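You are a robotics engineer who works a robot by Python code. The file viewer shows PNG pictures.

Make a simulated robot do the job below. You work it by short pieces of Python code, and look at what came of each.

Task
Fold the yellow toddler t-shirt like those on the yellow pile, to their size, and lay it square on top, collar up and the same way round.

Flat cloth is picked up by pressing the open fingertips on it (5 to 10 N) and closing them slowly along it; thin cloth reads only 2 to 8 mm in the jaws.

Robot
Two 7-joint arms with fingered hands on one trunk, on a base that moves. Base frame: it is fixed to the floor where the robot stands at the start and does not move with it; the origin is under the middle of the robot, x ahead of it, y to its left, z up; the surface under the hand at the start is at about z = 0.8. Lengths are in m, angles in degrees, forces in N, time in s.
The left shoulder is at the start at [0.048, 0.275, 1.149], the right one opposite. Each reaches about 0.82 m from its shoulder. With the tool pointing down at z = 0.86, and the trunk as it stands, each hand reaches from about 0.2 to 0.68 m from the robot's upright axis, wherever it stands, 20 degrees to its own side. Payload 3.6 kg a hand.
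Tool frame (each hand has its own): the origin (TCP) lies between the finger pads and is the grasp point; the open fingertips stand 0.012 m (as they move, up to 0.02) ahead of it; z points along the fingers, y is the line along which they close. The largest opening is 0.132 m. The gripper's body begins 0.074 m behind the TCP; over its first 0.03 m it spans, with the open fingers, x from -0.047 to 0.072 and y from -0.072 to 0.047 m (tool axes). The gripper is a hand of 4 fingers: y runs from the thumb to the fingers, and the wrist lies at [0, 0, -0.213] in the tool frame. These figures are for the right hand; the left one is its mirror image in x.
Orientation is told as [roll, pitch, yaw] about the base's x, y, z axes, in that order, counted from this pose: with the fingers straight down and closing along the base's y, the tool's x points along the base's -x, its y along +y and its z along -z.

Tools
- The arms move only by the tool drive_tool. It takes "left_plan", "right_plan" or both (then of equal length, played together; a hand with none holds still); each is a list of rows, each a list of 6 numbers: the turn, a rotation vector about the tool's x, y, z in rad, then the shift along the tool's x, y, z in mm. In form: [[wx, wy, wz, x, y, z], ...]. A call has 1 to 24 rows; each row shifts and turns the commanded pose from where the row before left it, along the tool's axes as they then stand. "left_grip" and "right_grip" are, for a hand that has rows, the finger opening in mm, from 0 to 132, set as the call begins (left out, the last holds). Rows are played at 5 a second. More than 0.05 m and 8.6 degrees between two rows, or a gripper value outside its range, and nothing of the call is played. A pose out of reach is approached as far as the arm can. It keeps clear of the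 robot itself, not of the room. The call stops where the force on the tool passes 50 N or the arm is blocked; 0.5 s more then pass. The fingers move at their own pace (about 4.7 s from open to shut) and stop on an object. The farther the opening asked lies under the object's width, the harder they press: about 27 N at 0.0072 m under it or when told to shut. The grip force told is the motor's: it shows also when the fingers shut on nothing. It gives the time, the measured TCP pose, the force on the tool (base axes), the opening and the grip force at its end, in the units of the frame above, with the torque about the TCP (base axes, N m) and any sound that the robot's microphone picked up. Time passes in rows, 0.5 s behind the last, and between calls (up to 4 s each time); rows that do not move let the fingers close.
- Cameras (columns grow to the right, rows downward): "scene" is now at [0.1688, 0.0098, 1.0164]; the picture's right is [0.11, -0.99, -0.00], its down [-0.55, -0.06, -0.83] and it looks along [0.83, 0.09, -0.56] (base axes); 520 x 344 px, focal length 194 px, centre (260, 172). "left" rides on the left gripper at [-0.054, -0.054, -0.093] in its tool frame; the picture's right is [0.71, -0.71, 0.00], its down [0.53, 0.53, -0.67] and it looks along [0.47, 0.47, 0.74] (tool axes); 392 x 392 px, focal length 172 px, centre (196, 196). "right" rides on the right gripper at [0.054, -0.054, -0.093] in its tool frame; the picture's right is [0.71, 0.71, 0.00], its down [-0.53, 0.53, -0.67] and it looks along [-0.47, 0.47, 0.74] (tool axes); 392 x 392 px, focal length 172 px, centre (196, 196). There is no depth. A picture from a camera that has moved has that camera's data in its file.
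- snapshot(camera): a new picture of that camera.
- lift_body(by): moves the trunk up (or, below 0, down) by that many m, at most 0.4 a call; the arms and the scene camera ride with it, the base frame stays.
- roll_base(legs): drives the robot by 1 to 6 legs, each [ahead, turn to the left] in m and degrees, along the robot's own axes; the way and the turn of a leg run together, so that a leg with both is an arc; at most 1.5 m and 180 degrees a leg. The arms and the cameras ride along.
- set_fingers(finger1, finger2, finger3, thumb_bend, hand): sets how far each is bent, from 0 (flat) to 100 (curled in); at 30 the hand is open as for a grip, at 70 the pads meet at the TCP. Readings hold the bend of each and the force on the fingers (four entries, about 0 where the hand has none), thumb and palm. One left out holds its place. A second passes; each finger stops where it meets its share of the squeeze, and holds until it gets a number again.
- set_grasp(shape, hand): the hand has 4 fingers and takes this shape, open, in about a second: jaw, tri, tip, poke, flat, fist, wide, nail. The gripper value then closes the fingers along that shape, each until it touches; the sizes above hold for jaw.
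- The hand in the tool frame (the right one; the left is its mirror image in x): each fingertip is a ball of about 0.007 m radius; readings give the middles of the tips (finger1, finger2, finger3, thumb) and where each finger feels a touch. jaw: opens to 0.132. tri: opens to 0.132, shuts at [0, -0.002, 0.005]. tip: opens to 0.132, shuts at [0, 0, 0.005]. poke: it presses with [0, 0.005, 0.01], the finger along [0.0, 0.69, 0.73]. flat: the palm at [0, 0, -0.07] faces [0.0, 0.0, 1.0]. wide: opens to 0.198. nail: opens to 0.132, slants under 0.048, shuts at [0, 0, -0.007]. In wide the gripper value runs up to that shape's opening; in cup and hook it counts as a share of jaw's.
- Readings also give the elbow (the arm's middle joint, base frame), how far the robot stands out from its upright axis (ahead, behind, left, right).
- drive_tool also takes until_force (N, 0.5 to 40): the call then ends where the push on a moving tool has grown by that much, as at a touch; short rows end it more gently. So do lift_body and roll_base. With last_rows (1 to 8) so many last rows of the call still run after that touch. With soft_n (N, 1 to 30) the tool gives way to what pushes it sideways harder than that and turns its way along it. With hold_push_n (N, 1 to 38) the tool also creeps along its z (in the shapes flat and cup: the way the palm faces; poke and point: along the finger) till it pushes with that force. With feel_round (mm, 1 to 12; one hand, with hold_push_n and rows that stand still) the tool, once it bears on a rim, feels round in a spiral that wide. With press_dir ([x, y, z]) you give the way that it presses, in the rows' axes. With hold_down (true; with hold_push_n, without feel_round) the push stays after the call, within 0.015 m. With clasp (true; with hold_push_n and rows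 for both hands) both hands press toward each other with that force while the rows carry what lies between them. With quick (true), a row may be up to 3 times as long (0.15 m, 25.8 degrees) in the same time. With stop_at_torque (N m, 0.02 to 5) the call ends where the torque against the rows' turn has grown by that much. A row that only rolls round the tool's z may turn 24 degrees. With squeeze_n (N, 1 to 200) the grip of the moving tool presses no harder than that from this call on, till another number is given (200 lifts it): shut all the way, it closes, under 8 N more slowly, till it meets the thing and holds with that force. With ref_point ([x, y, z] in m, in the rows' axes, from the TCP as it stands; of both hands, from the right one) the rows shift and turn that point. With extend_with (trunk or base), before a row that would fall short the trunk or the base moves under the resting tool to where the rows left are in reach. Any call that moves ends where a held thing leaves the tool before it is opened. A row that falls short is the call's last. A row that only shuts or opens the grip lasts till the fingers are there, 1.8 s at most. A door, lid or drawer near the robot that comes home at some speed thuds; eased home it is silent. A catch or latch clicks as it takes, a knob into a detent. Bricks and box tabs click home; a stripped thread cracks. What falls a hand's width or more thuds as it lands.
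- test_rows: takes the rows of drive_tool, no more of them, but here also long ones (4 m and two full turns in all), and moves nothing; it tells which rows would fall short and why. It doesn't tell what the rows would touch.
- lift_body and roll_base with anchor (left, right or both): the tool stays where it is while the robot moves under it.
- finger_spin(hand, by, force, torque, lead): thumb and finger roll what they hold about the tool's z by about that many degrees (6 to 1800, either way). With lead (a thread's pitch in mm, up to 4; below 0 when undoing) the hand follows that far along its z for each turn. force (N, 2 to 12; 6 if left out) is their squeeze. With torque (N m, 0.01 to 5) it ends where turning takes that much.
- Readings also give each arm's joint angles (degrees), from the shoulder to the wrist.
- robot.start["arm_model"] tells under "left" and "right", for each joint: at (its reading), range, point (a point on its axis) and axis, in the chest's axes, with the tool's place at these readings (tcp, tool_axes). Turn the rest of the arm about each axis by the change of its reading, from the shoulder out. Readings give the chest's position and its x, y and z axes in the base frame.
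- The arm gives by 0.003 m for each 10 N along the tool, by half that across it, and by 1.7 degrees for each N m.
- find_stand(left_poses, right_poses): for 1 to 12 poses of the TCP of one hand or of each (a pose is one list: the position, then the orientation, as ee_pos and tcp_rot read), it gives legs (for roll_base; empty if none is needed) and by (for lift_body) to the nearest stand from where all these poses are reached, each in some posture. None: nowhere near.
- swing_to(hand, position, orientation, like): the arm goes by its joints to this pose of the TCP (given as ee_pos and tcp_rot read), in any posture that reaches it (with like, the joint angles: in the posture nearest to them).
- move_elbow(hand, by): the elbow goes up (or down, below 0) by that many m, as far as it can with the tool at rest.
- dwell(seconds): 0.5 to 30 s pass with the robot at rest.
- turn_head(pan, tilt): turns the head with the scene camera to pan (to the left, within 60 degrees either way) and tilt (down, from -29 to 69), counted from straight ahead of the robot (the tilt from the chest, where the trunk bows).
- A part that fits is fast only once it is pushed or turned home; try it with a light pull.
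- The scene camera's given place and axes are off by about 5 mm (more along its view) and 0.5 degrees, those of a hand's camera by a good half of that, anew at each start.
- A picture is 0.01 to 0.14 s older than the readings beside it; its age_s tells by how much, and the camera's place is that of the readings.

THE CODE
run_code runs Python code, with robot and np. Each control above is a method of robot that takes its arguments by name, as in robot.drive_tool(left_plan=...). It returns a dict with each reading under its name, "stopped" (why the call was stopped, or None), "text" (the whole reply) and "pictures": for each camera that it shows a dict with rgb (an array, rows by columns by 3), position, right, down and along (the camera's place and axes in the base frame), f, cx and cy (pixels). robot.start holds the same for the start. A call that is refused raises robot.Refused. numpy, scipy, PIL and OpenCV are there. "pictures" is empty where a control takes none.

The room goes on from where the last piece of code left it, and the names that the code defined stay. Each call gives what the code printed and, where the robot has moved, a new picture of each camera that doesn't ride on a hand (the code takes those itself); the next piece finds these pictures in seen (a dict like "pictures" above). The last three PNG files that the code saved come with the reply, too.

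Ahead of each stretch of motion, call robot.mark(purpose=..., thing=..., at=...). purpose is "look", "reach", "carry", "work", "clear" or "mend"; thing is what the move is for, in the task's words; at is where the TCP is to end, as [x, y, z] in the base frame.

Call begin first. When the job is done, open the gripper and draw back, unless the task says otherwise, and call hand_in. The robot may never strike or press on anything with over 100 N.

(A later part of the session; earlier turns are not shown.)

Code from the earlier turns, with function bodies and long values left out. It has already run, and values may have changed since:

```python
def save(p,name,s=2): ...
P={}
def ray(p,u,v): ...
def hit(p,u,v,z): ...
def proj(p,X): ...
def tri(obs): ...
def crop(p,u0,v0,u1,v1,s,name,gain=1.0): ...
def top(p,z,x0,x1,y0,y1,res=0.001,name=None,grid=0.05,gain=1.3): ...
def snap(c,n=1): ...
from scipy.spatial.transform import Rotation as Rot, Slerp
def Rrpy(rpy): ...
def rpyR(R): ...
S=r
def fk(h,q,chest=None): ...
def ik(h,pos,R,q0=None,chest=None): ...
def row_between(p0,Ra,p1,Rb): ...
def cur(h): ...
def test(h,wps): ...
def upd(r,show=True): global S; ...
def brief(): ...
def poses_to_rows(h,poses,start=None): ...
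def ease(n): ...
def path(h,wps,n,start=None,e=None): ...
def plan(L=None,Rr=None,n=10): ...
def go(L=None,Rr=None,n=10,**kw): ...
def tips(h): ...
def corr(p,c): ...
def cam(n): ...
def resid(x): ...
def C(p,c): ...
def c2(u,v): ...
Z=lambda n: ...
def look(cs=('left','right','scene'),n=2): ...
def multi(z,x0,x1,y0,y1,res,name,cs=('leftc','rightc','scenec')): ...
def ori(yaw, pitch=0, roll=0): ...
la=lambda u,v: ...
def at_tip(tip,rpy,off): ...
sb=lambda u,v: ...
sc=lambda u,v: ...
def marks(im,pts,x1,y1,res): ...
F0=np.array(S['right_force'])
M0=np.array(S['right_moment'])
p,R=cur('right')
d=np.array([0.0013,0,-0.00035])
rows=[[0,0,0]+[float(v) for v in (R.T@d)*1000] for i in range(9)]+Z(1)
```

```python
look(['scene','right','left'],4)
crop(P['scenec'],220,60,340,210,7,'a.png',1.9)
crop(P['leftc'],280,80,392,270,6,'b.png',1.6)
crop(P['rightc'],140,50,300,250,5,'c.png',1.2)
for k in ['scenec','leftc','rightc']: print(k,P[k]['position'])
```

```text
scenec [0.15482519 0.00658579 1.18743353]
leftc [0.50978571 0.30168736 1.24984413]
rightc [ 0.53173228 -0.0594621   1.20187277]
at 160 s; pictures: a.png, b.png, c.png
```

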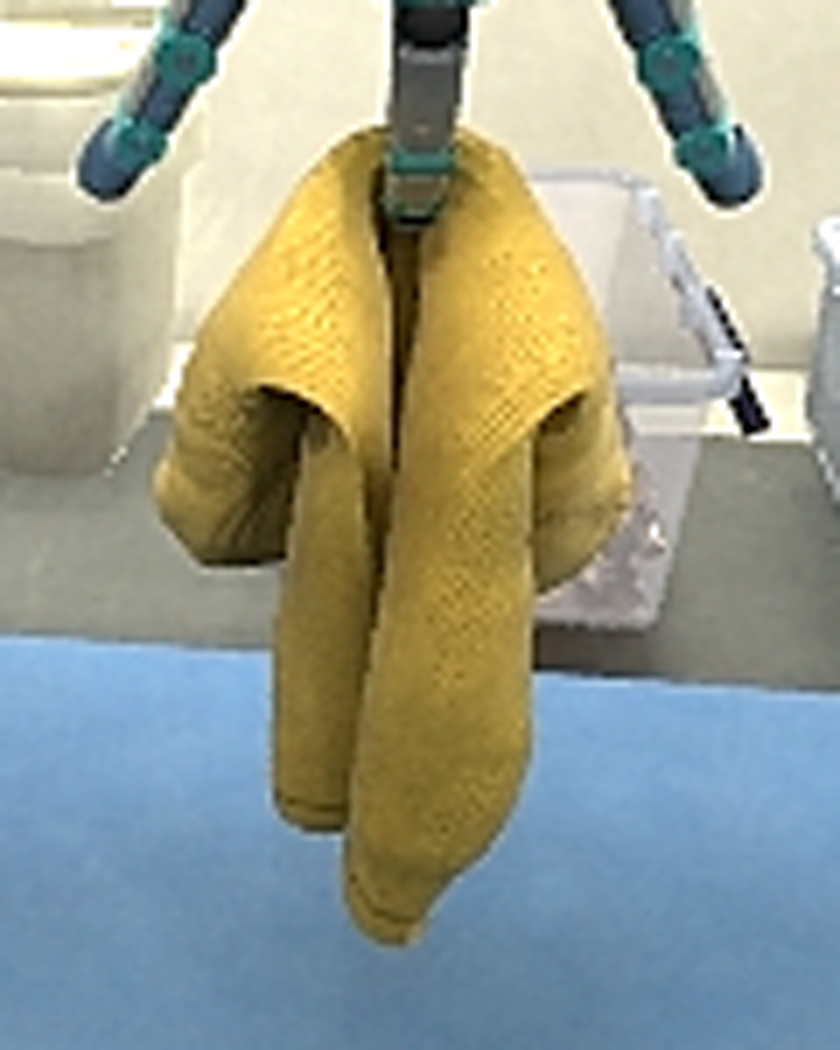

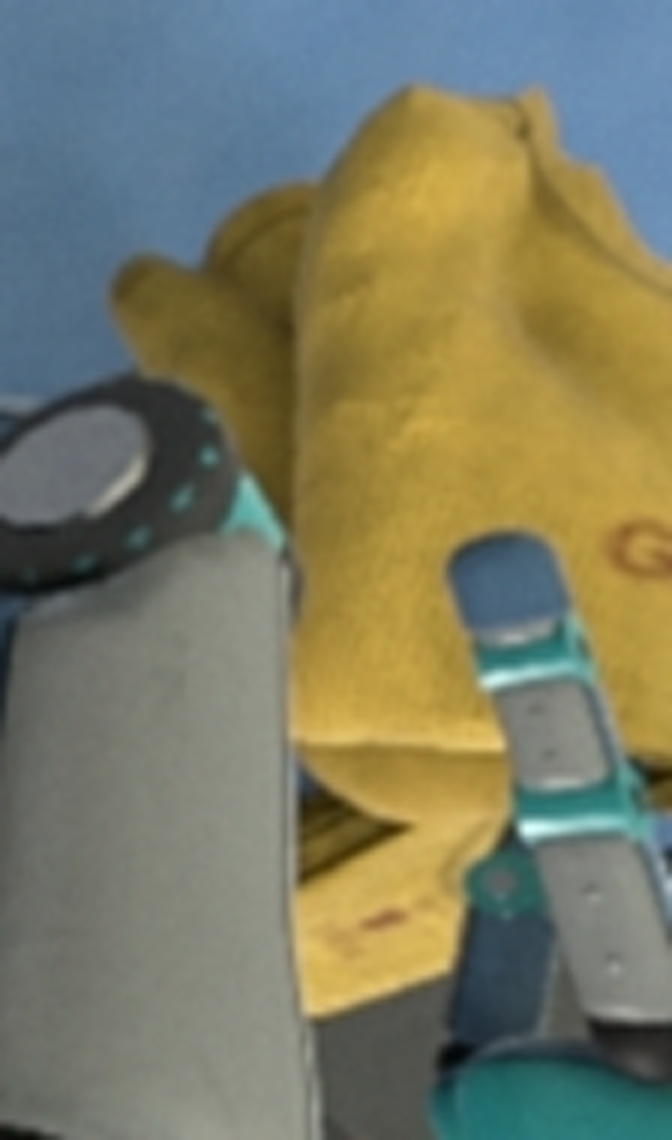

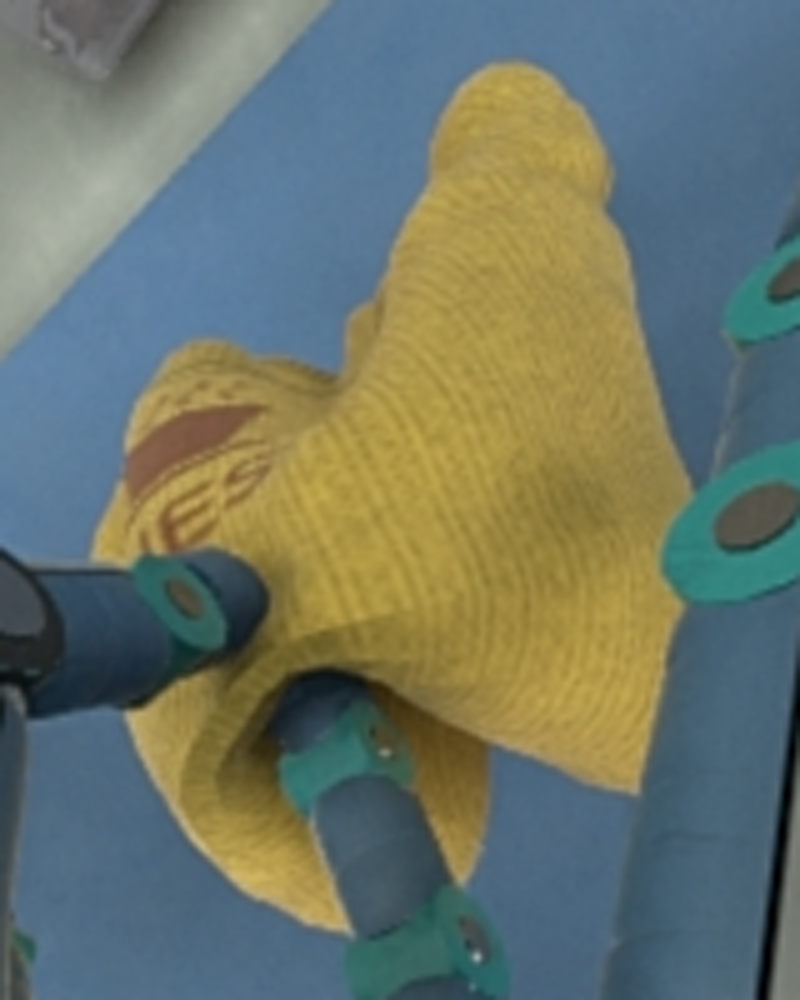

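```python
s,l=P['scenec'],P['leftc']
for n,a,b in [('R hem',(275,194.3),(302.5,123.3)),('L hem',(264.3,178.6),(328,111)),('L shoulder',(249.3,140.3),(349.2,94.7)),('L fold corner',(262.9,116.4),(329,204))]:
    print(n,tri([(s,*a),(l,*b)]))
for y in [-0.005,-0.06]:
  for xe,pe in [(0.54,20),(0.53,15),(0.56,10)]:
    print(y,xe,pe,test('right',[[0.44,y,1.07]+ori(90,-12),[0.36,y,1.04]+ori(90,0),[0.42,y,0.96]+ori(90,10),[0.49,y,0.88]+ori(90,pe),[xe,y,0.835]+ori(90,pe)])[:420])
print(S['trunk travel left (down, up)'],S['chest position'])
```

```text
R hem (array([ 0.54110929, -0.00724689,  0.80537404]), [array([ 0.2, -0.2]), array([-0.4, -0. ])])
L hem (array([0.57624258, 0.01496753, 0.84616186]), [array([ 3.8, -4.2]), array([-8.5, -0.7])])
L shoulder (array([0.59974648, 0.06613653, 0.93997481]), [array([ 0.3, -0.3]), array([-0.9, -0.1])])
L fold corner (array([0.47524642, 0.02361021, 1.05754015]), [array([ 0.6, -0.9]), array([-1.3, -0.6])])
-0.005 0.54 20 right hand would fall short: row 4, 5 (row 4: the arm would meet the robot's body; short by 0.027 m and 3.0 degrees; no clear posture reaches the last pose from here; it does with the base 0.1 m ahead and 0.0 to the left and the trunk moved by -0.15; with extend_with the robot looks for a place from which the rows are in reach)
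right fingertips at the last pose, as now bent (base frame): [[0.539, -0.085, 0.834], [0.5
-0.005 0.53 15 right hand would fall short: row 4, 5 (row 4: the arm would meet the robot's body; short by 0.014 m and 1.0 degrees; the last pose is in reach with the trunk moved by -0.2 m; with extend_with the robot looks for a place from which the rows are in reach)
right fingertips at the last pose, as now bent (base frame): [[0.529, -0.085, 0.834], [0.526, -0.004, 0.83], [0.53, 0.076, 0.835], [0.54, -0.004, 0.829]]
-0.005 0.56 10 right hand would fall short: row 5 (row 5: the arm is stretched; short by 0.079 m and 0.0 degrees; the last pose is in reach with the trunk moved by -0.25 m; with extend_with the robot looks for a place from which the rows are in reach)
right fingertips at the last pose, as now bent (base frame): [[0.56, -0.085, 0.834], [0.557, -0.004, 0.83], [0.56, 0.076, 0.835], [0.57, -0.004, 0.83]]
-0.06 0.54 20 right hand would fall short: row 4, 5 (row 4: the arm is stretched; short by 0.005 m and 0.0 degrees; the last pose is in reach with the trunk moved by -0.25 m; with extend_with the robot looks for a place from which the rows are in reach)
right fingertips at the last pose, as now bent (base frame): [[0.539, -0.14, 0.833], [0.536, -0.059, 0.83], [0.539, 0.021, 0.834], [0.549, -0.059, 0.828]]
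-0.06 0.53 15 right hand would fall short: row 5 (row 5: the arm is stretched; short by 0.046 m and 0.0 degrees; the last pose is in reach with the trunk moved by -0.15 m; with extend_with the robot looks for a place from which the rows are in reach)
right fingertips at the last pose, as now bent (base frame): [[0.529, -0.14, 0.833], [0.526, -0.059, 0.829], [0.529, 0.021, 0.834], [0.54, -0.059, 0.829]]
-0.06 0.56 10 right hand would fall short: row 5 (row 5: the arm is stretched; short by 0.053 m and 0.0 degrees; the last pose is in reach with the trunk moved by -0.15 m; with extend_with the robot looks for a place from which the rows are in reach)
right fingertips at the last pose, as now bent (base frame): [[0.56, -0.14, 0.833], [0.557, -0.059, 0.829], [0.56, 0.021, 0.834], [0.57, -0.059, 0.83]]
[-0.572, 0.104] [0.0021, 0.0, 1.2935]
at 160 s; pictures: scene
```

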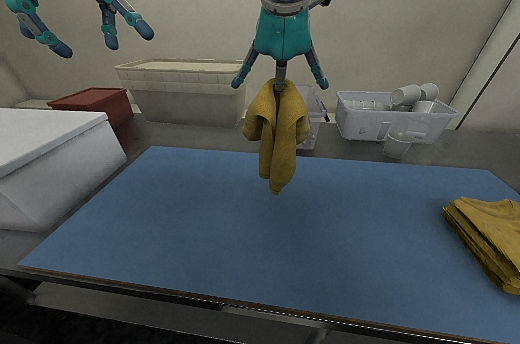

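```python
y=-0.03
lay=[[0.535,-0.005,1.092]+ori(90,-30),[0.44,y,1.08]+ori(90,-12),[0.35,y,1.055]+ori(90,3),[0.42,y,0.97]+ori(90,10),[0.49,y,0.89]+ori(90,15),[0.54,y,0.832]+ori(90,15)]
print(robot.find_stand(right_poses=lay))
def pair(c,yaw,pitch,half=0.062,hy=-12):
    n=np.array([-np.sin(np.radians(yaw)),np.cos(np.radians(yaw)),0])
    R=Rot.from_euler('z',yaw,degrees=True).as_matrix()@Rrpy(ori(90+hy,pitch))
    o=list(rpyR(R))
    return list(np.array(c)+half*n)+o, list(np.array(c)-half*n)+o
Ls,Rs=zip(*[pair([0.51,y,0.827],0,5),pair([0.46,y,1.08],0,0)])
print(robot.find_stand(left_poses=list(Ls),right_poses=list(Rs)))
Ls,Rs=zip(*[pair([0.48,-0.488,1.10],-3.5,-5),pair([0.42,-0.485,0.98],-3.5,-20),pair([0.335,-0.48,0.885],-3.5,-35)])
print(robot.find_stand(left_poses=list(Ls),right_poses=list(Rs)))
print(S['stands out'])
```

```text
{'stopped': None, 'text': 'legs: [[0.0, -90.0], [-0.225, 0.0], [0.0, 105.0]]\nby: -0.2', 'legs': [[0.0, -90.0], [-0.225, 0.0], [0.0, 105.0]], 'by': -0.2, 'pictures': {}}
{'stopped': None, 'text': 'legs: [[0.0, -90.0], [0.075, 0.0], [0.0, 90.0]]\nby: -0.3', 'legs': [[0.0, -90.0], [0.075, 0.0], [0.0, 90.0]], 'by': -0.3, 'pictures': {}}
{'stopped': None, 'text': 'legs: [[0.0, 81.9], [-0.5303, 0.0], [0.0, -81.9]]\nby: 0.0', 'legs': [[0.0, 81.9], [-0.5303, 0.0], [0.0, -81.9]], 'by': 0.0, 'pictures': {}}
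[0.56, 0.25, 0.55, 0.36]
at 160 s; pictures: scene
```

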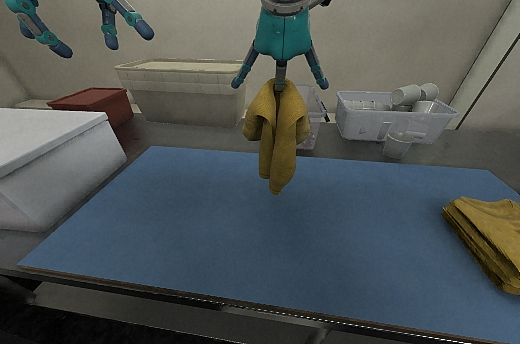

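```python
def chest_at(z,bx=0,by=0,hd=0):
    # model of the chest for a trunk height (bows a little when low)
    b=np.interp(z,[0.9,1.125,1.2935],[0.083,0.0378,0.004]); x=np.interp(z,[0.9,1.125,1.2935],[0.017,0.0086,0.002])
    Rz=Rot.from_euler('z',hd,degrees=True).as_matrix()
    return np.array([bx,by,0])+Rz@np.array([x,0,z]), Rz@Rot.from_euler('y',b).as_matrix()
def scan(h,wps,ch,q0=None,verbose=True):
    q=np.array(S[h+'_joint angles'] if q0 is None else q0); out=[]
    for w in wps:
        q,e=ik(h,np.array(w[:3]),Rrpy(w[3:]),q,ch); pts=fk(h,q,ch)[2]
        out.append((q,e,pts))
        if verbose: print('  ',np.round(w[:3],3),'e %.1f'%e,np.round(q),'elbow',np.round(pts[3],2))
    return out
y=-0.03
lay=[[0.535,-0.005,1.092]+ori(90,-30),[0.44,y,1.08]+ori(90,-12),[0.35,y,1.055]+ori(90,0),[0.42,y,0.97]+ori(90,8),[0.49,y,0.89]+ori(90,12),[0.54,y,0.832]+ori(90,12)]
for z in [1.14,1.10,1.06]:
    print(z);scan('right',lay,chest_at(z))
```

```text
1.14
   [ 0.535 -0.005  1.092] e 0.0 [ 101.   27.  -67.   85.   71.  -93. -102.] elbow [ 0.35 -0.28  1.23]
   [ 0.44 -0.03  1.08] e 0.0 [  98.   31.  -61.   96.   89. -101.  -95.] elbow [ 0.35 -0.31  1.22]
   [ 0.35  -0.03   1.055] e 0.0 [  95.   31.  -60.  107.  101. -102.  -83.] elbow [ 0.36 -0.31  1.2 ]
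   [ 0.42 -0.03  0.97] e 0.0 [  87.   27.  -66.   88.   96.  -98. -101.] elbow [ 0.36 -0.3   1.15]
   [ 0.49 -0.03  0.89] e 0.0 [  84.   17.  -71.   60.   92.  -94. -122.] elbow [ 0.36 -0.26  1.11]
   [ 0.54  -0.03   0.832] e 0.0 [  85.   -2.  -73.   15.   90.  -90. -148.] elbow [ 0.33 -0.16  1.1 ]
1.1
   [ 0.535 -0.005  1.092] e 0.0 [ 105.   27.  -64.   82.   74.  -95. -105.] elbow [ 0.35 -0.28  1.21]
   [ 0.44 -0.03  1.08] e 0.0 [ 102.   32.  -59.   93.   92. -105.  -97.] elbow [ 0.35 -0.3   1.2 ]
   [ 0.35  -0.03   1.055] e 0.0 [  99.   32.  -57.  104.  105. -105.  -83.] elbow [ 0.35 -0.31  1.19]
   [ 0.42 -0.03  0.97] e 0.0 [  91.   28.  -63.   87.   99. -101. -101.] elbow [ 0.36 -0.3   1.13]
   [ 0.49 -0.03  0.89] e 0.0 [  87.   19.  -69.   62.   94.  -97. -120.] elbow [ 0.36 -0.26  1.09]
   [ 0.54  -0.03   0.832] e 0.0 [  87.    6.  -72.   30.   91.  -93. -140.] elbow [ 0.35 -0.19  1.07]
1.06
   [ 0.535 -0.005  1.092] e 0.0 [ 109.   27.  -62.   78.   76.  -98. -108.] elbow [ 0.35 -0.27  1.19]
   [ 0.44 -0.03  1.08] e 0.0 [ 107.   32.  -56.   89.   95. -108.  -99.] elbow [ 0.35 -0.3   1.18]
   [ 0.35  -0.03   1.055] e 0.0 [ 104.   32.  -54.  101.  109. -108.  -84.] elbow [ 0.35 -0.3   1.17]
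   [ 0.42 -0.03  0.97] e 0.0 [  95.   28.  -61.   86.  102. -104. -100.] elbow [ 0.36 -0.3   1.11]
   [ 0.49 -0.03  0.89] e 0.0 [  91.   20.  -67.   63.   97. -101. -119.] elbow [ 0.36 -0.26  1.08]
   [ 0.54  -0.03   0.832] e 0.0 [  90.    9.  -70.   36.   93.  -97. -136.] elbow [ 0.36 -0.21  1.05]
at 160 s; pictures: none, as the robot has not moved
```

```python
qL=np.array(S['left_joint angles']);qR=np.array(S['right_joint angles'])
pk=[pair([0.50,-0.04,0.827],0,5),pair([0.47,-0.04,0.95],0,0),pair([0.47,-0.04,1.09],0,-10)]
ch=chest_at(1.10)
print('pick');oL=scan('left',[p[0] for p in pk],ch);oR=scan('right',[p[1] for p in pk],ch)
pl=[pair([0.48,-0.488,1.10],-3.5,-10),pair([0.42,-0.485,0.98],-3.5,-20),pair([0.335,-0.48,0.885],-3.5,-35)]
for hd in [-40,-50,-60]:
    ch=chest_at(1.16,0,0,hd);print('heading',hd)
    scan('left',[p[0] for p in pl],ch,oL[-1][0]);scan('right',[p[1] for p in pl],ch,oR[-1][0])
```

```text
pick
   [0.5   0.022 0.827] e 0.0 [ 85.  18. -77.  64. -90.  85.  50.] elbow [0.36 0.26 1.08]
   [0.47  0.022 0.95 ] e 0.0 [ 95.  27. -72.  81. -85.  92.  62.] elbow [0.36 0.29 1.15]
   [0.47  0.022 1.09 ] e 0.0 [108.  31. -66.  82. -83. 100.  63.] elbow [0.34 0.29 1.23]
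   [ 0.5   -0.102  0.827] e 0.0 [  76.   30.  -69.   77.   83.  -90. -108.] elbow [ 0.35 -0.34  1.05]
   [ 0.47  -0.102  0.95 ] e 0.0 [ 85.  38. -63.  92.  90. -99. -97.] elbow [ 0.35 -0.36  1.12]
   [ 0.47  -0.102  1.09 ] e 0.0 [  99.   41.  -56.   93.   94. -107.  -95.] elbow [ 0.34 -0.36  1.2 ]
heading -40
   [ 0.484 -0.426  1.1  ] e 47.1 [111.  -0. -86.  11. -80.  90.  58.] elbow [ 0.32 -0.11  1.25]
   [ 0.424 -0.423  0.98 ] e 10.3 [103. -12. -88.  11. -91.  83.  68.] elbow [ 0.28 -0.12  1.18]
   [ 0.339 -0.418  0.885] e 4.8 [  94.  -21.  -90.   25. -115.   83.   93.] elbow [ 0.25 -0.12  1.13]
   [ 0.476 -0.55   1.1  ] e 66.1 [ 101.   23.  -70.   33.   90.  -84. -170.] elbow [ 0.1  -0.43  1.24]
   [ 0.416 -0.547  0.98 ] e 2.4 [  87.   33.  -72.   50.   90.  -70. -170.] elbow [ 0.06 -0.48  1.18]
   [ 0.331 -0.542  0.885] e 0.0 [  65.   53.  -69.   88.   71.  -47. -153.] elbow [-0.08 -0.54  1.11]
heading -50
   [ 0.484 -0.426  1.1  ] e 9.5 [109.   8. -86.  11. -81.  96.  59.] elbow [ 0.35 -0.15  1.25]
   [ 0.424 -0.423  0.98 ] e 0.0 [102.  13. -92.  49. -90.  84.  90.] elbow [ 0.39 -0.13  1.22]
   [ 0.339 -0.418  0.885] e 0.0 [  98.   -2. -103.   51. -101.   84.  111.] elbow [ 0.32 -0.16  1.17]
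   [ 0.476 -0.55   1.1  ] e 103.6 [ 104.   12.  -71.   30.   90.  -79. -170.] elbow [ 0.07 -0.39  1.24]
   [ 0.416 -0.547  0.98 ] e 36.5 [  92.   19.  -75.   42.   90.  -66. -170.] elbow [ 0.04 -0.44  1.18]
   [ 0.331 -0.542  0.885] e 0.0 [  73.   37.  -74.   72.   80.  -45. -164.] elbow [-0.07 -0.5   1.11]
heading -60
   [ 0.484 -0.426  1.1  ] e 0.0 [101.  35. -75.  51. -90. 100.  80.] elbow [ 0.45 -0.14  1.26]
   [ 0.424 -0.423  0.98 ] e 0.0 [  93.   32.  -81.   71. -101.   93.  102.] elbow [ 0.45 -0.15  1.2 ]
   [ 0.339 -0.418  0.885] e 0.0 [  89.   14.  -92.   70. -113.   95.  121.] elbow [ 0.38 -0.19  1.15]
   [ 0.476 -0.55   1.1  ] e 140.8 [ 107.    3.  -71.   28.   90.  -74. -170.] elbow [ 0.04 -0.36  1.24]
   [ 0.416 -0.547  0.98 ] e 72.8 [  95.    7.  -77.   37.   90.  -62. -170.] elbow [ 0.01 -0.39  1.18]
   [ 0.331 -0.542  0.885] e 17.3 [  83.   22.  -84.   59.   90.  -40. -170.] elbow [-0.07 -0.45  1.13]
at 160 s; pictures: none, as the robot has not moved
```

```python
robot.mark(purpose="mend",thing="folded yellow t-shirt: lay it down to take it by both fold corners",at=[0.53,-0.04,0.832])
upd(robot.lift_body(by=-0.18,anchor='right'))
y=-0.04
lay=[[0.44,y*0.7,1.085]+ori(90,-12),[0.35,y,1.065]+ori(90,0),[0.42,y,0.97]+ori(90,8),[0.49,y,0.89]+ori(90,10),[0.53,y,0.832]+ori(90,10)]
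t=test('right',lay);print(t[:400])
if t.startswith('every'):
    go(Rr=lay[:2],n=12)
look(['scene','right','left'],2)
```

```text
t 163.3 stopped None
  left [0.4505, 0.2602, 0.9788] [-0.4, 0.2, 79.9] F [-0.1, -0.2, 0.2] open 0.0556 gf 0.0 ff [0.0, 0.1, 0.0, 0.1, 0.0, 0.1] q [75.9, 63.7, -56.1, 106.9, -85.7, 99.0, 49.3]
  right [0.5348, -0.0057, 1.0935] [-29.8, 0.1, 89.8] F [-0.4, 0.2, 0.6] open 0.0028 gf 14.2 ff [0.1, 0.1, 0.0, 0.0, 0.1, 0.0] q [103.6, 27.3, -64.5, 83.8, 73.0, -95.2, -103.8]
every row is in reach
right fingertips at the last pose, as now bent (base frame): [[0.53, -0.12, 0.829], [0.528, -0.039, 0.825], [0.53, 0.042, 0.829], [0.541, -0.039, 0.825]]
t 166.1 stopped None
  left [0.4502, 0.2602, 0.9784] [-0.4, 0.2, 79.9] F [0.2, -0.2, 0.0] open 0.0556 gf 0.2 ff [0.0, 0.1, 0.0, 0.1, 0.0, 0.0] q [76.1, 63.7, -56.0, 106.9, -85.5, 99.2, 49.4]
  right [0.3492, -0.0401, 1.0637] [-0.4, 0.1, 90.0] F [-0.1, 0.1, -0.3] open 0.0024 gf 14.2 ff [0.1, 0.0, 0.0, 0.0, 0.1, 0.1] q [101.9, 35.5, -61.1, 106.8, 107.6, -100.0, -84.2]
at 168 s; pictures: scene, scene.png, right.png, left.png
```

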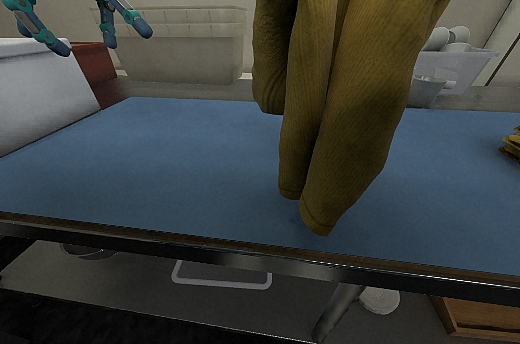

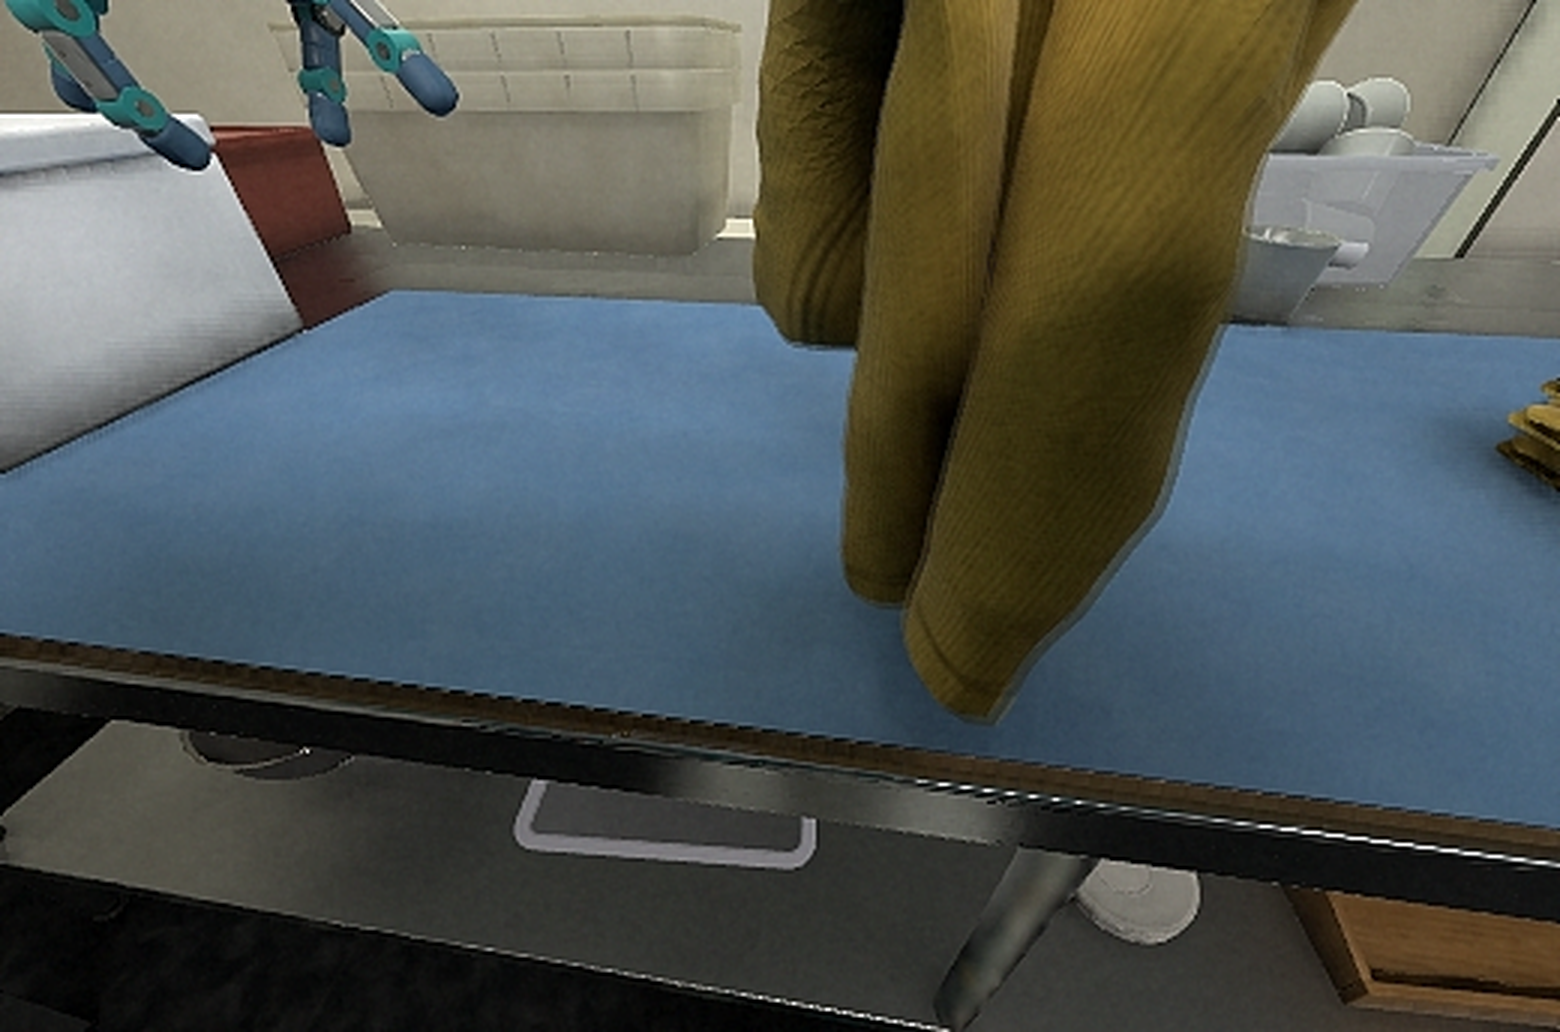

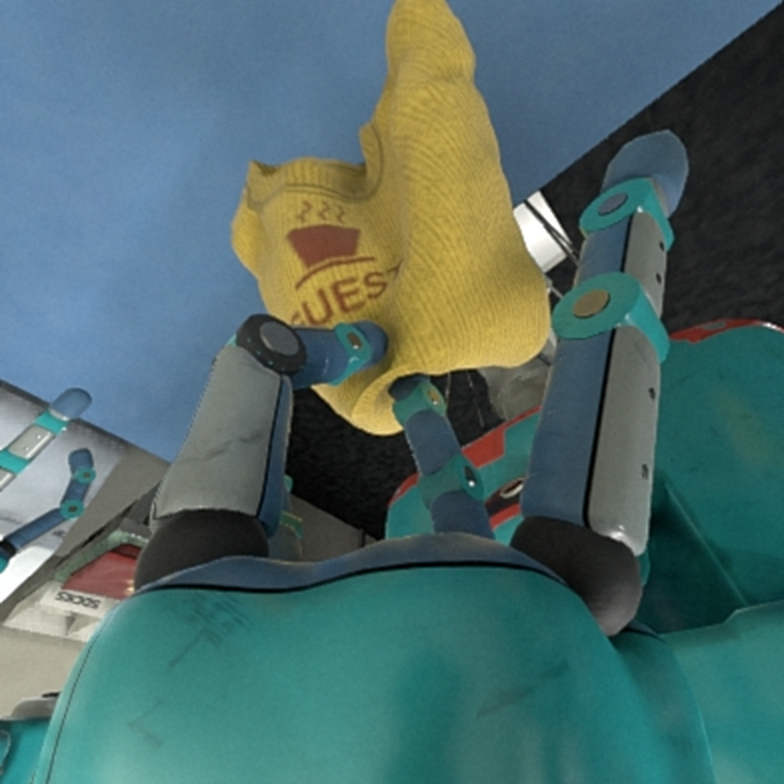

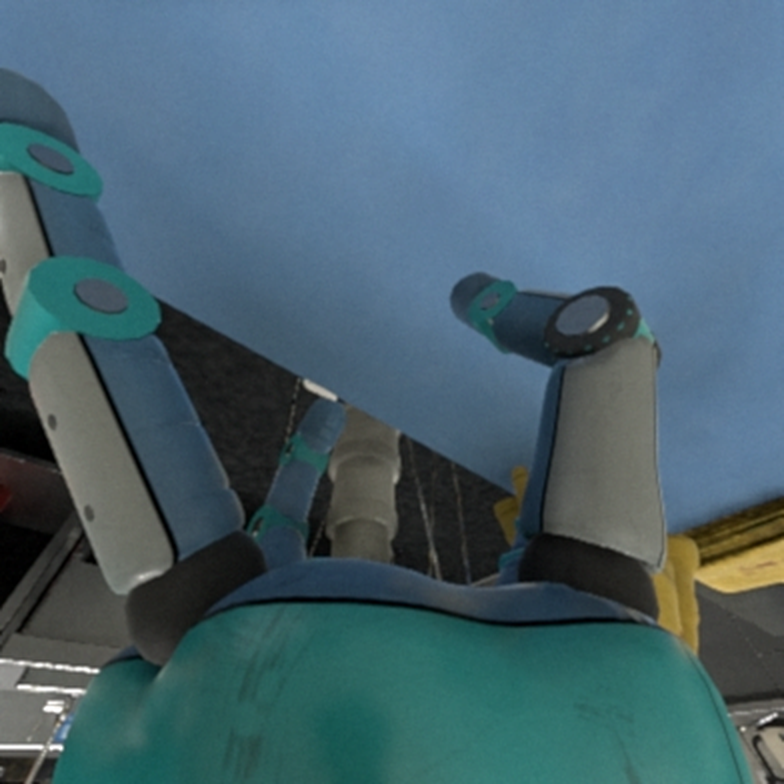

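```python
s=P['scenec']
print('mat edge',hit(s,325,254,0.81),hit(s,200,238,0.81))
print('table edge low',[hit(s,325,v,0.80) for v in (258,262,268)])
for y in [-0.05,-0.09]:
  for x0,p0 in [(0.29,18),(0.27,15),(0.26,10)]:
    lay=[[x0,y,1.06]+ori(90,p0),[x0,y,0.985]+ori(90,p0),[0.36,y,0.92]+ori(90,p0),[0.45,-0.05,0.87]+ori(90,12),[0.52,-0.04,0.835]+ori(90,10)]
    print(y,x0,p0,test('right',lay)[:300].split('\n')[0])
```

```text
mat edge [ 0.26738013 -0.05377084  0.81      ] [0.27707038 0.08433041 0.81      ]
table edge low [array([ 0.26842099, -0.05597894,  0.8       ]), array([ 0.26390937, -0.05512611,  0.8       ]), array([ 0.25741339, -0.05389819,  0.8       ])]
-0.05 0.29 18 every row is in reach
-0.05 0.27 15 every row is in reach
-0.05 0.26 10 every row is in reach
-0.09 0.29 18 every row is in reach
-0.09 0.27 15 every row is in reach
-0.09 0.26 10 every row is in reach
at 168 s; pictures: scene
```

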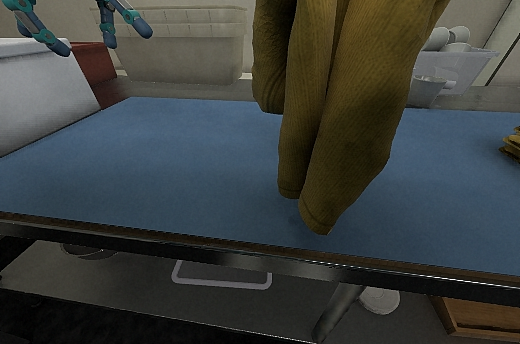

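```python
y=-0.075
go(Rr=[[0.275,y,1.06]+ori(90,17)],n=7)
look(['scene','right','left'],2)
```

```text
t 170.1 stopped None
  left [0.4503, 0.26, 0.9783] [-0.4, 0.2, 79.9] F [0.0, -0.1, -0.2] open 0.0556 gf 0.1 ff [0.0, 0.0, 0.1, 0.0, 0.0, 0.1] q [76.2, 63.8, -55.9, 106.9, -85.5, 99.2, 49.4]
  right [0.2753, -0.0752, 1.0605] [17.1, -0.4, 89.9] F [0.2, 0.1, -0.5] open 0.0024 gf 13.9 ff [0.0, 0.0, 0.1, 0.0, 0.0, 0.0] q [96.3, 40.4, -57.4, 114.7, 124.1, -98.7, -79.5]
at 171 s; pictures: scene, scene.png, right.png, left.png
```

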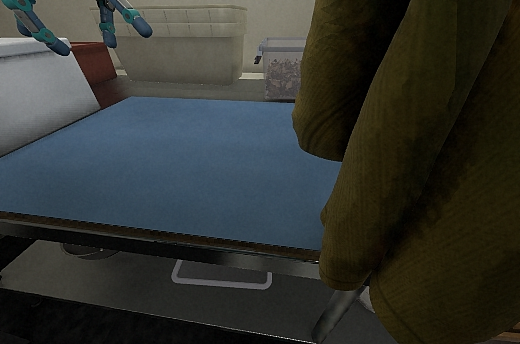

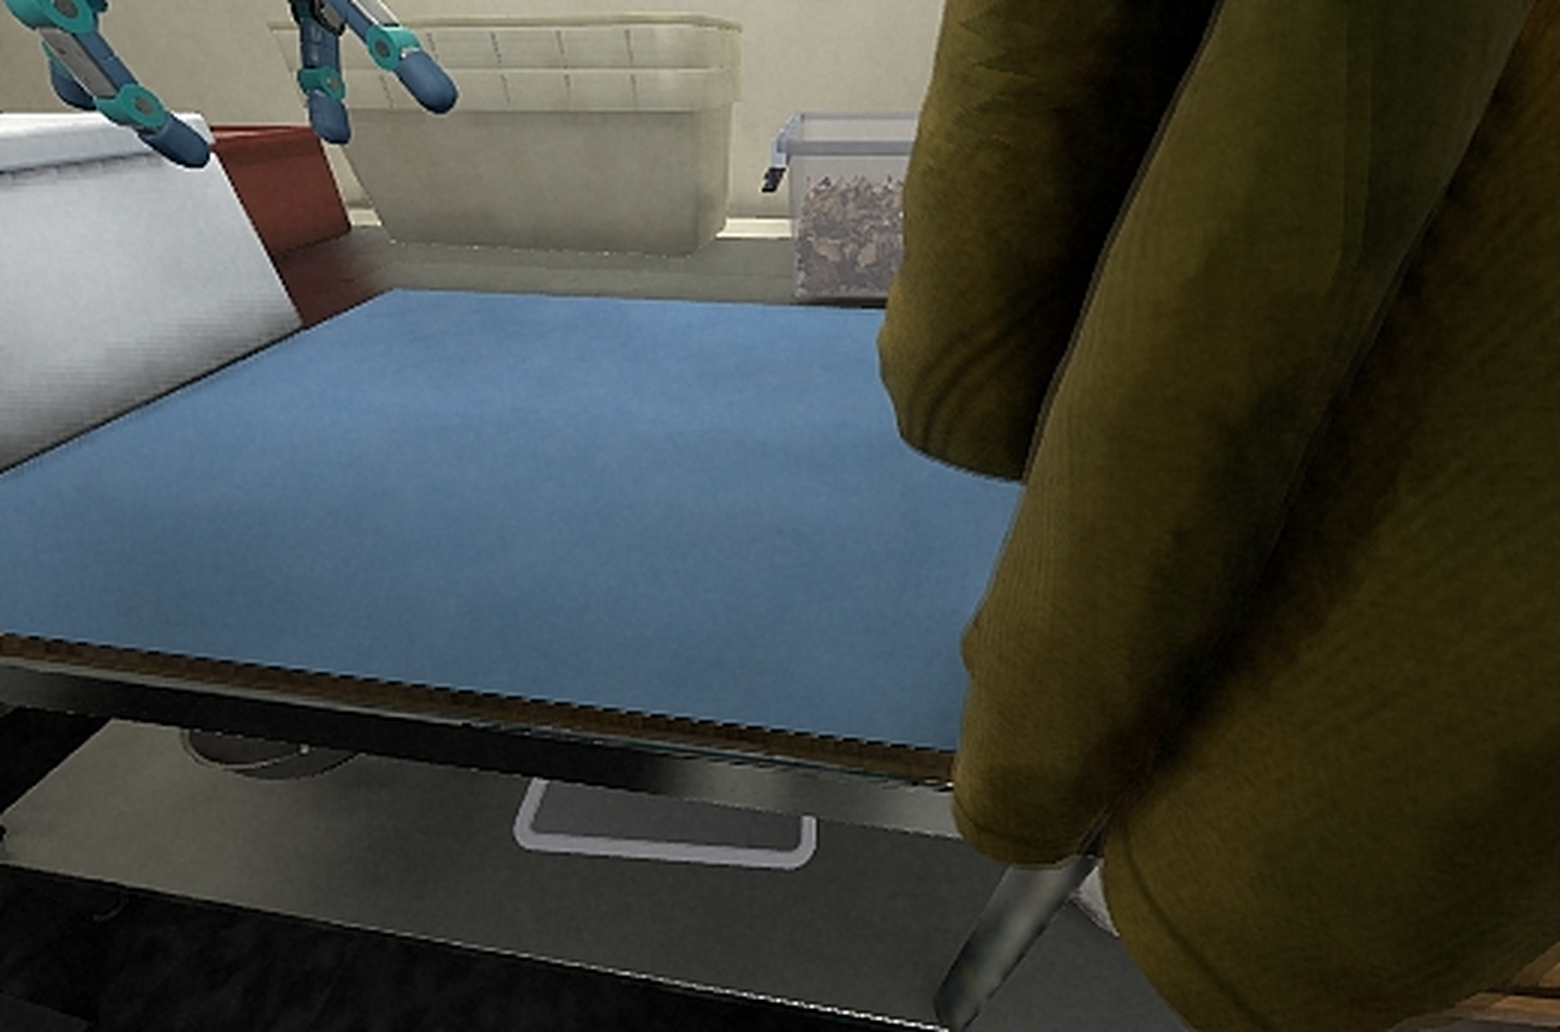

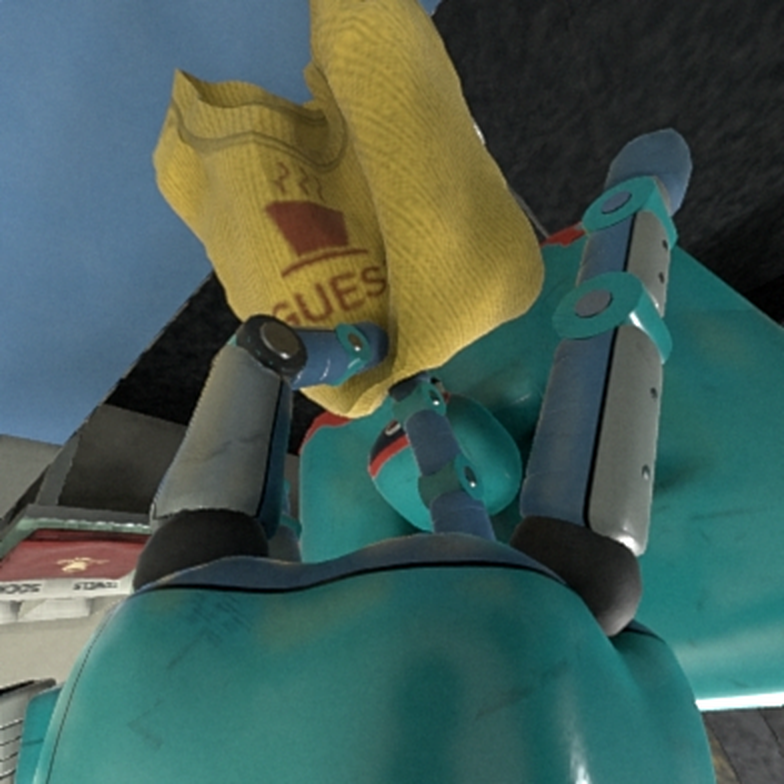

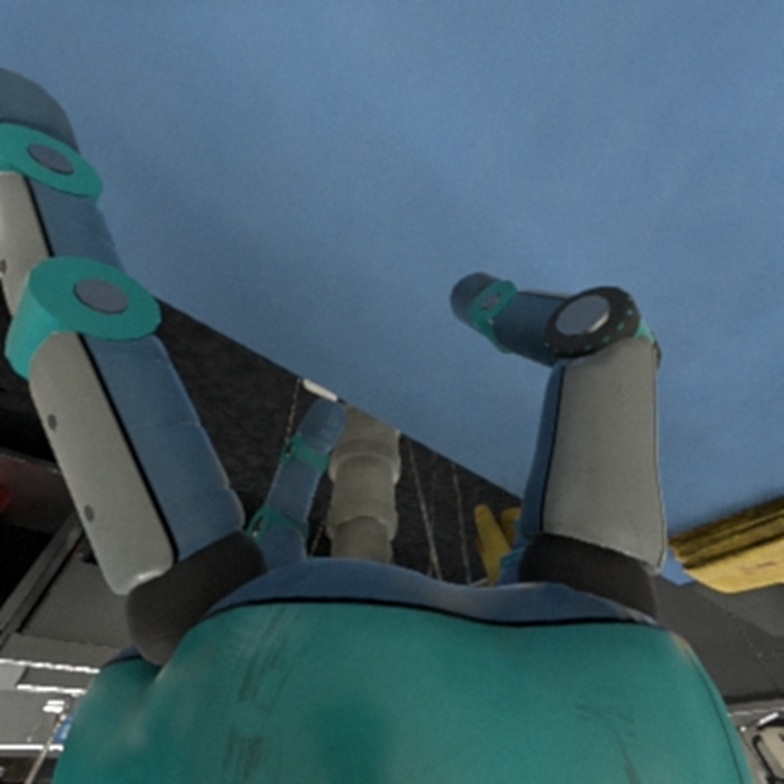

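```python
lay=[[0.262,-0.082,1.01]+ori(90,17),[0.29,-0.08,0.982]+ori(90,17),[0.35,-0.075,0.972]+ori(90,17),[0.42,-0.07,0.935]+ori(90,17)]
t=test('right',lay);print(t[:200])
if t.startswith('every'):
    go(Rr=lay,n=15)
look(['scene','right','left'],2)
```

```text
every row is in reach
right fingertips at the last pose, as now bent (base frame): [[0.42, -0.153, 0.933], [0.415, -0.07, 0.928], [0.419, 0.013, 0.933], [0.428, -0.07, 0.927]]
t 174.9 stopped None
  left [0.4502, 0.2601, 0.9783] [-0.4, 0.2, 79.9] F [0.0, -0.1, -0.1] open 0.0556 gf 0.1 ff [0.0, 0.0, 0.0, 0.0, 0.0, 0.0] q [76.1, 63.7, -56.0, 107.0, -85.6, 99.1, 49.4]
  right [0.42, -0.0703, 0.9341] [17.0, 0.3, 90.0] F [-0.3, -0.1, -0.4] open 0.0024 gf 14.1 ff [0.0, 0.1, 0.0, 0.0, 0.0, 0.1] q [86.5, 32.1, -69.2, 86.0, 104.6, -98.3, -107.8]
at 175 s; pictures: scene, scene.png, right.png, left.png
```

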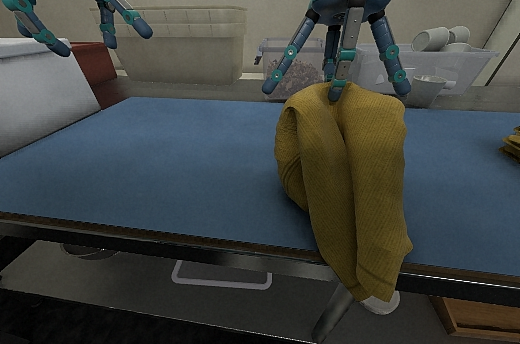

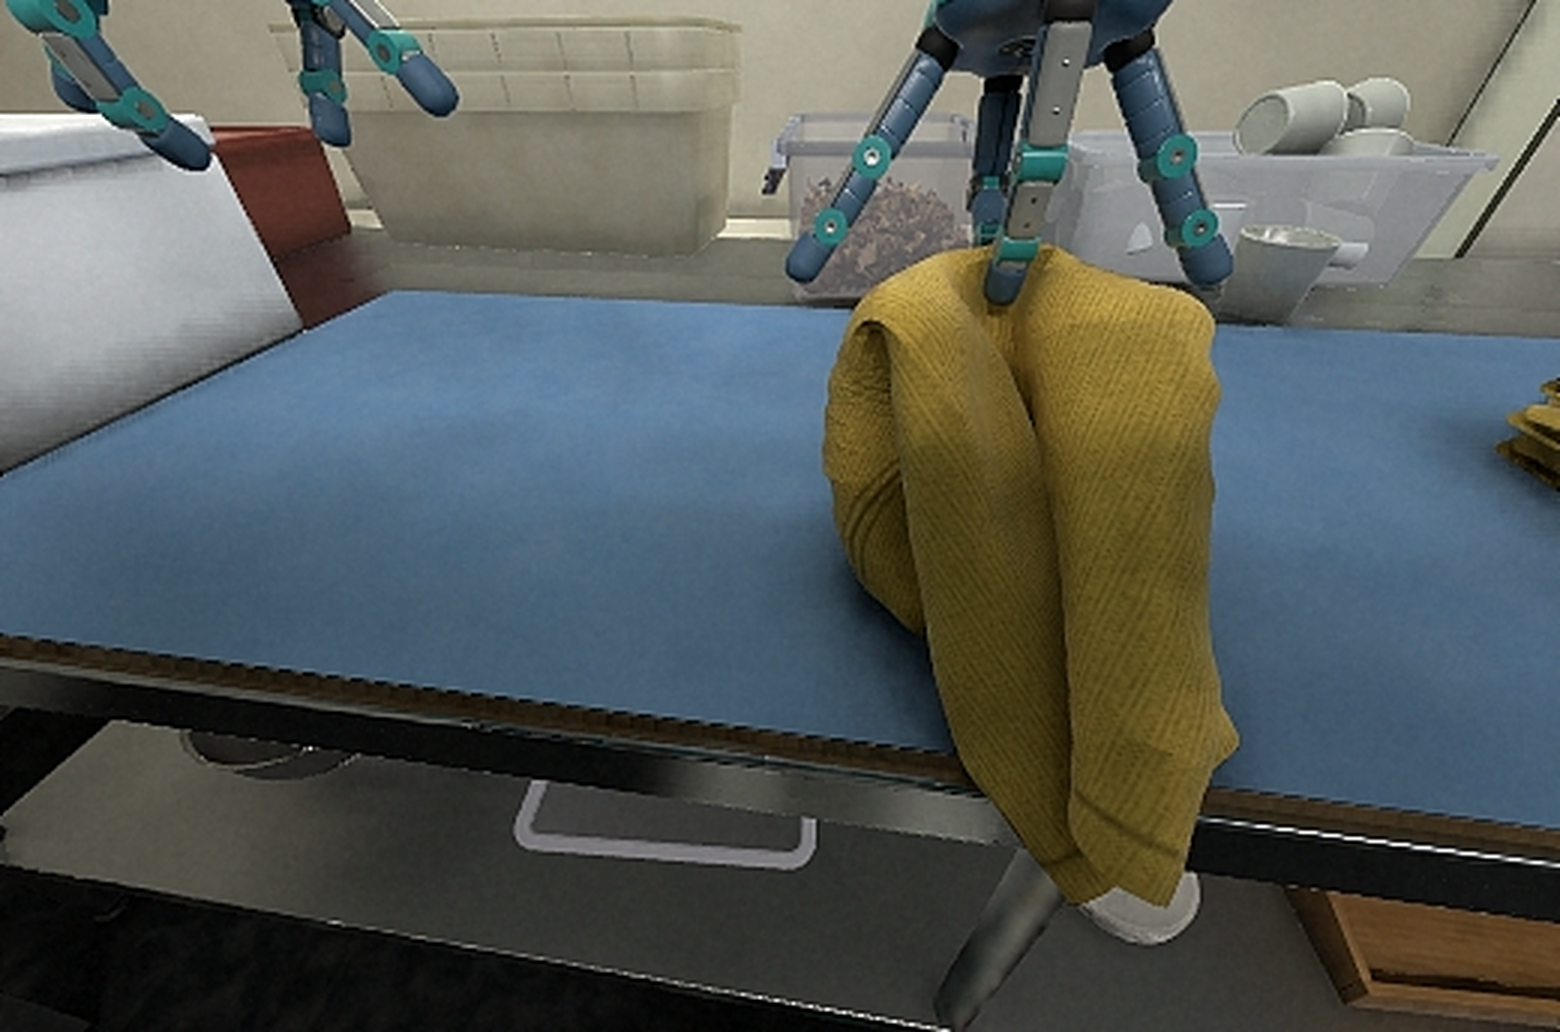

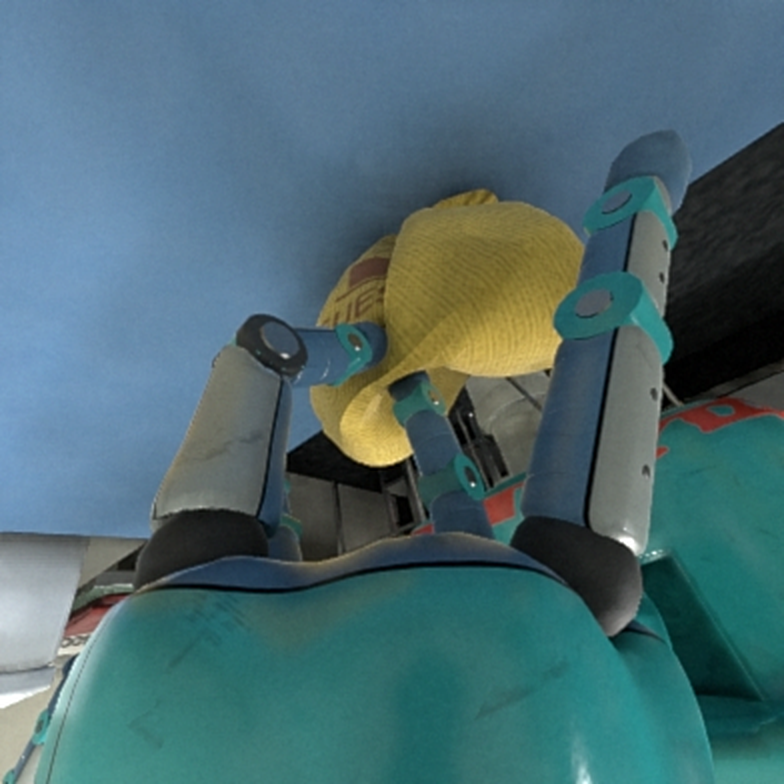

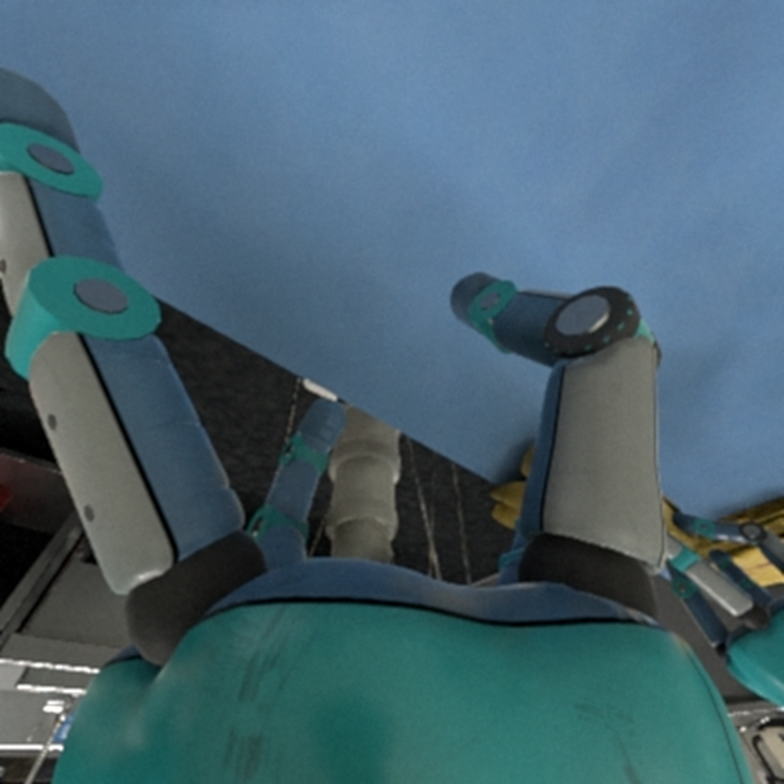

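```python
lay=[[0.48,-0.067,0.885]+ori(90,16),[0.525,-0.065,0.836]+ori(90,13)]
t=test('right',lay);print(t[:200])
if t.startswith('every'):
    go(Rr=lay,n=9)
look(['scene','right','left'],2)
```

```text
every row is in reach
right fingertips at the last pose, as now bent (base frame): [[0.525, -0.147, 0.835], [0.52, -0.064, 0.83], [0.524, 0.019, 0.835], [0.533, -0.064, 0.83]]
t 177.1 stopped None
  left [0.4503, 0.2602, 0.9783] [-0.4, 0.2, 79.9] F [0.1, -0.2, -0.2] open 0.0556 gf 0.1 ff [0.0, 0.1, 0.0, 0.0, 0.1, 0.0] q [76.1, 63.7, -56.0, 107.0, -85.6, 99.1, 49.4]
  right [0.5251, -0.0642, 0.8353] [13.0, -0.2, 90.2] F [-0.6, -0.1, 0.1] open 0.0024 gf 14.2 ff [0.0, 0.0, 0.1, 0.0, 0.1, 0.0] q [83.2, 16.7, -73.7, 48.7, 93.5, -92.0, -133.0]
at 178 s; pictures: scene, scene.png, right.png, left.png
```

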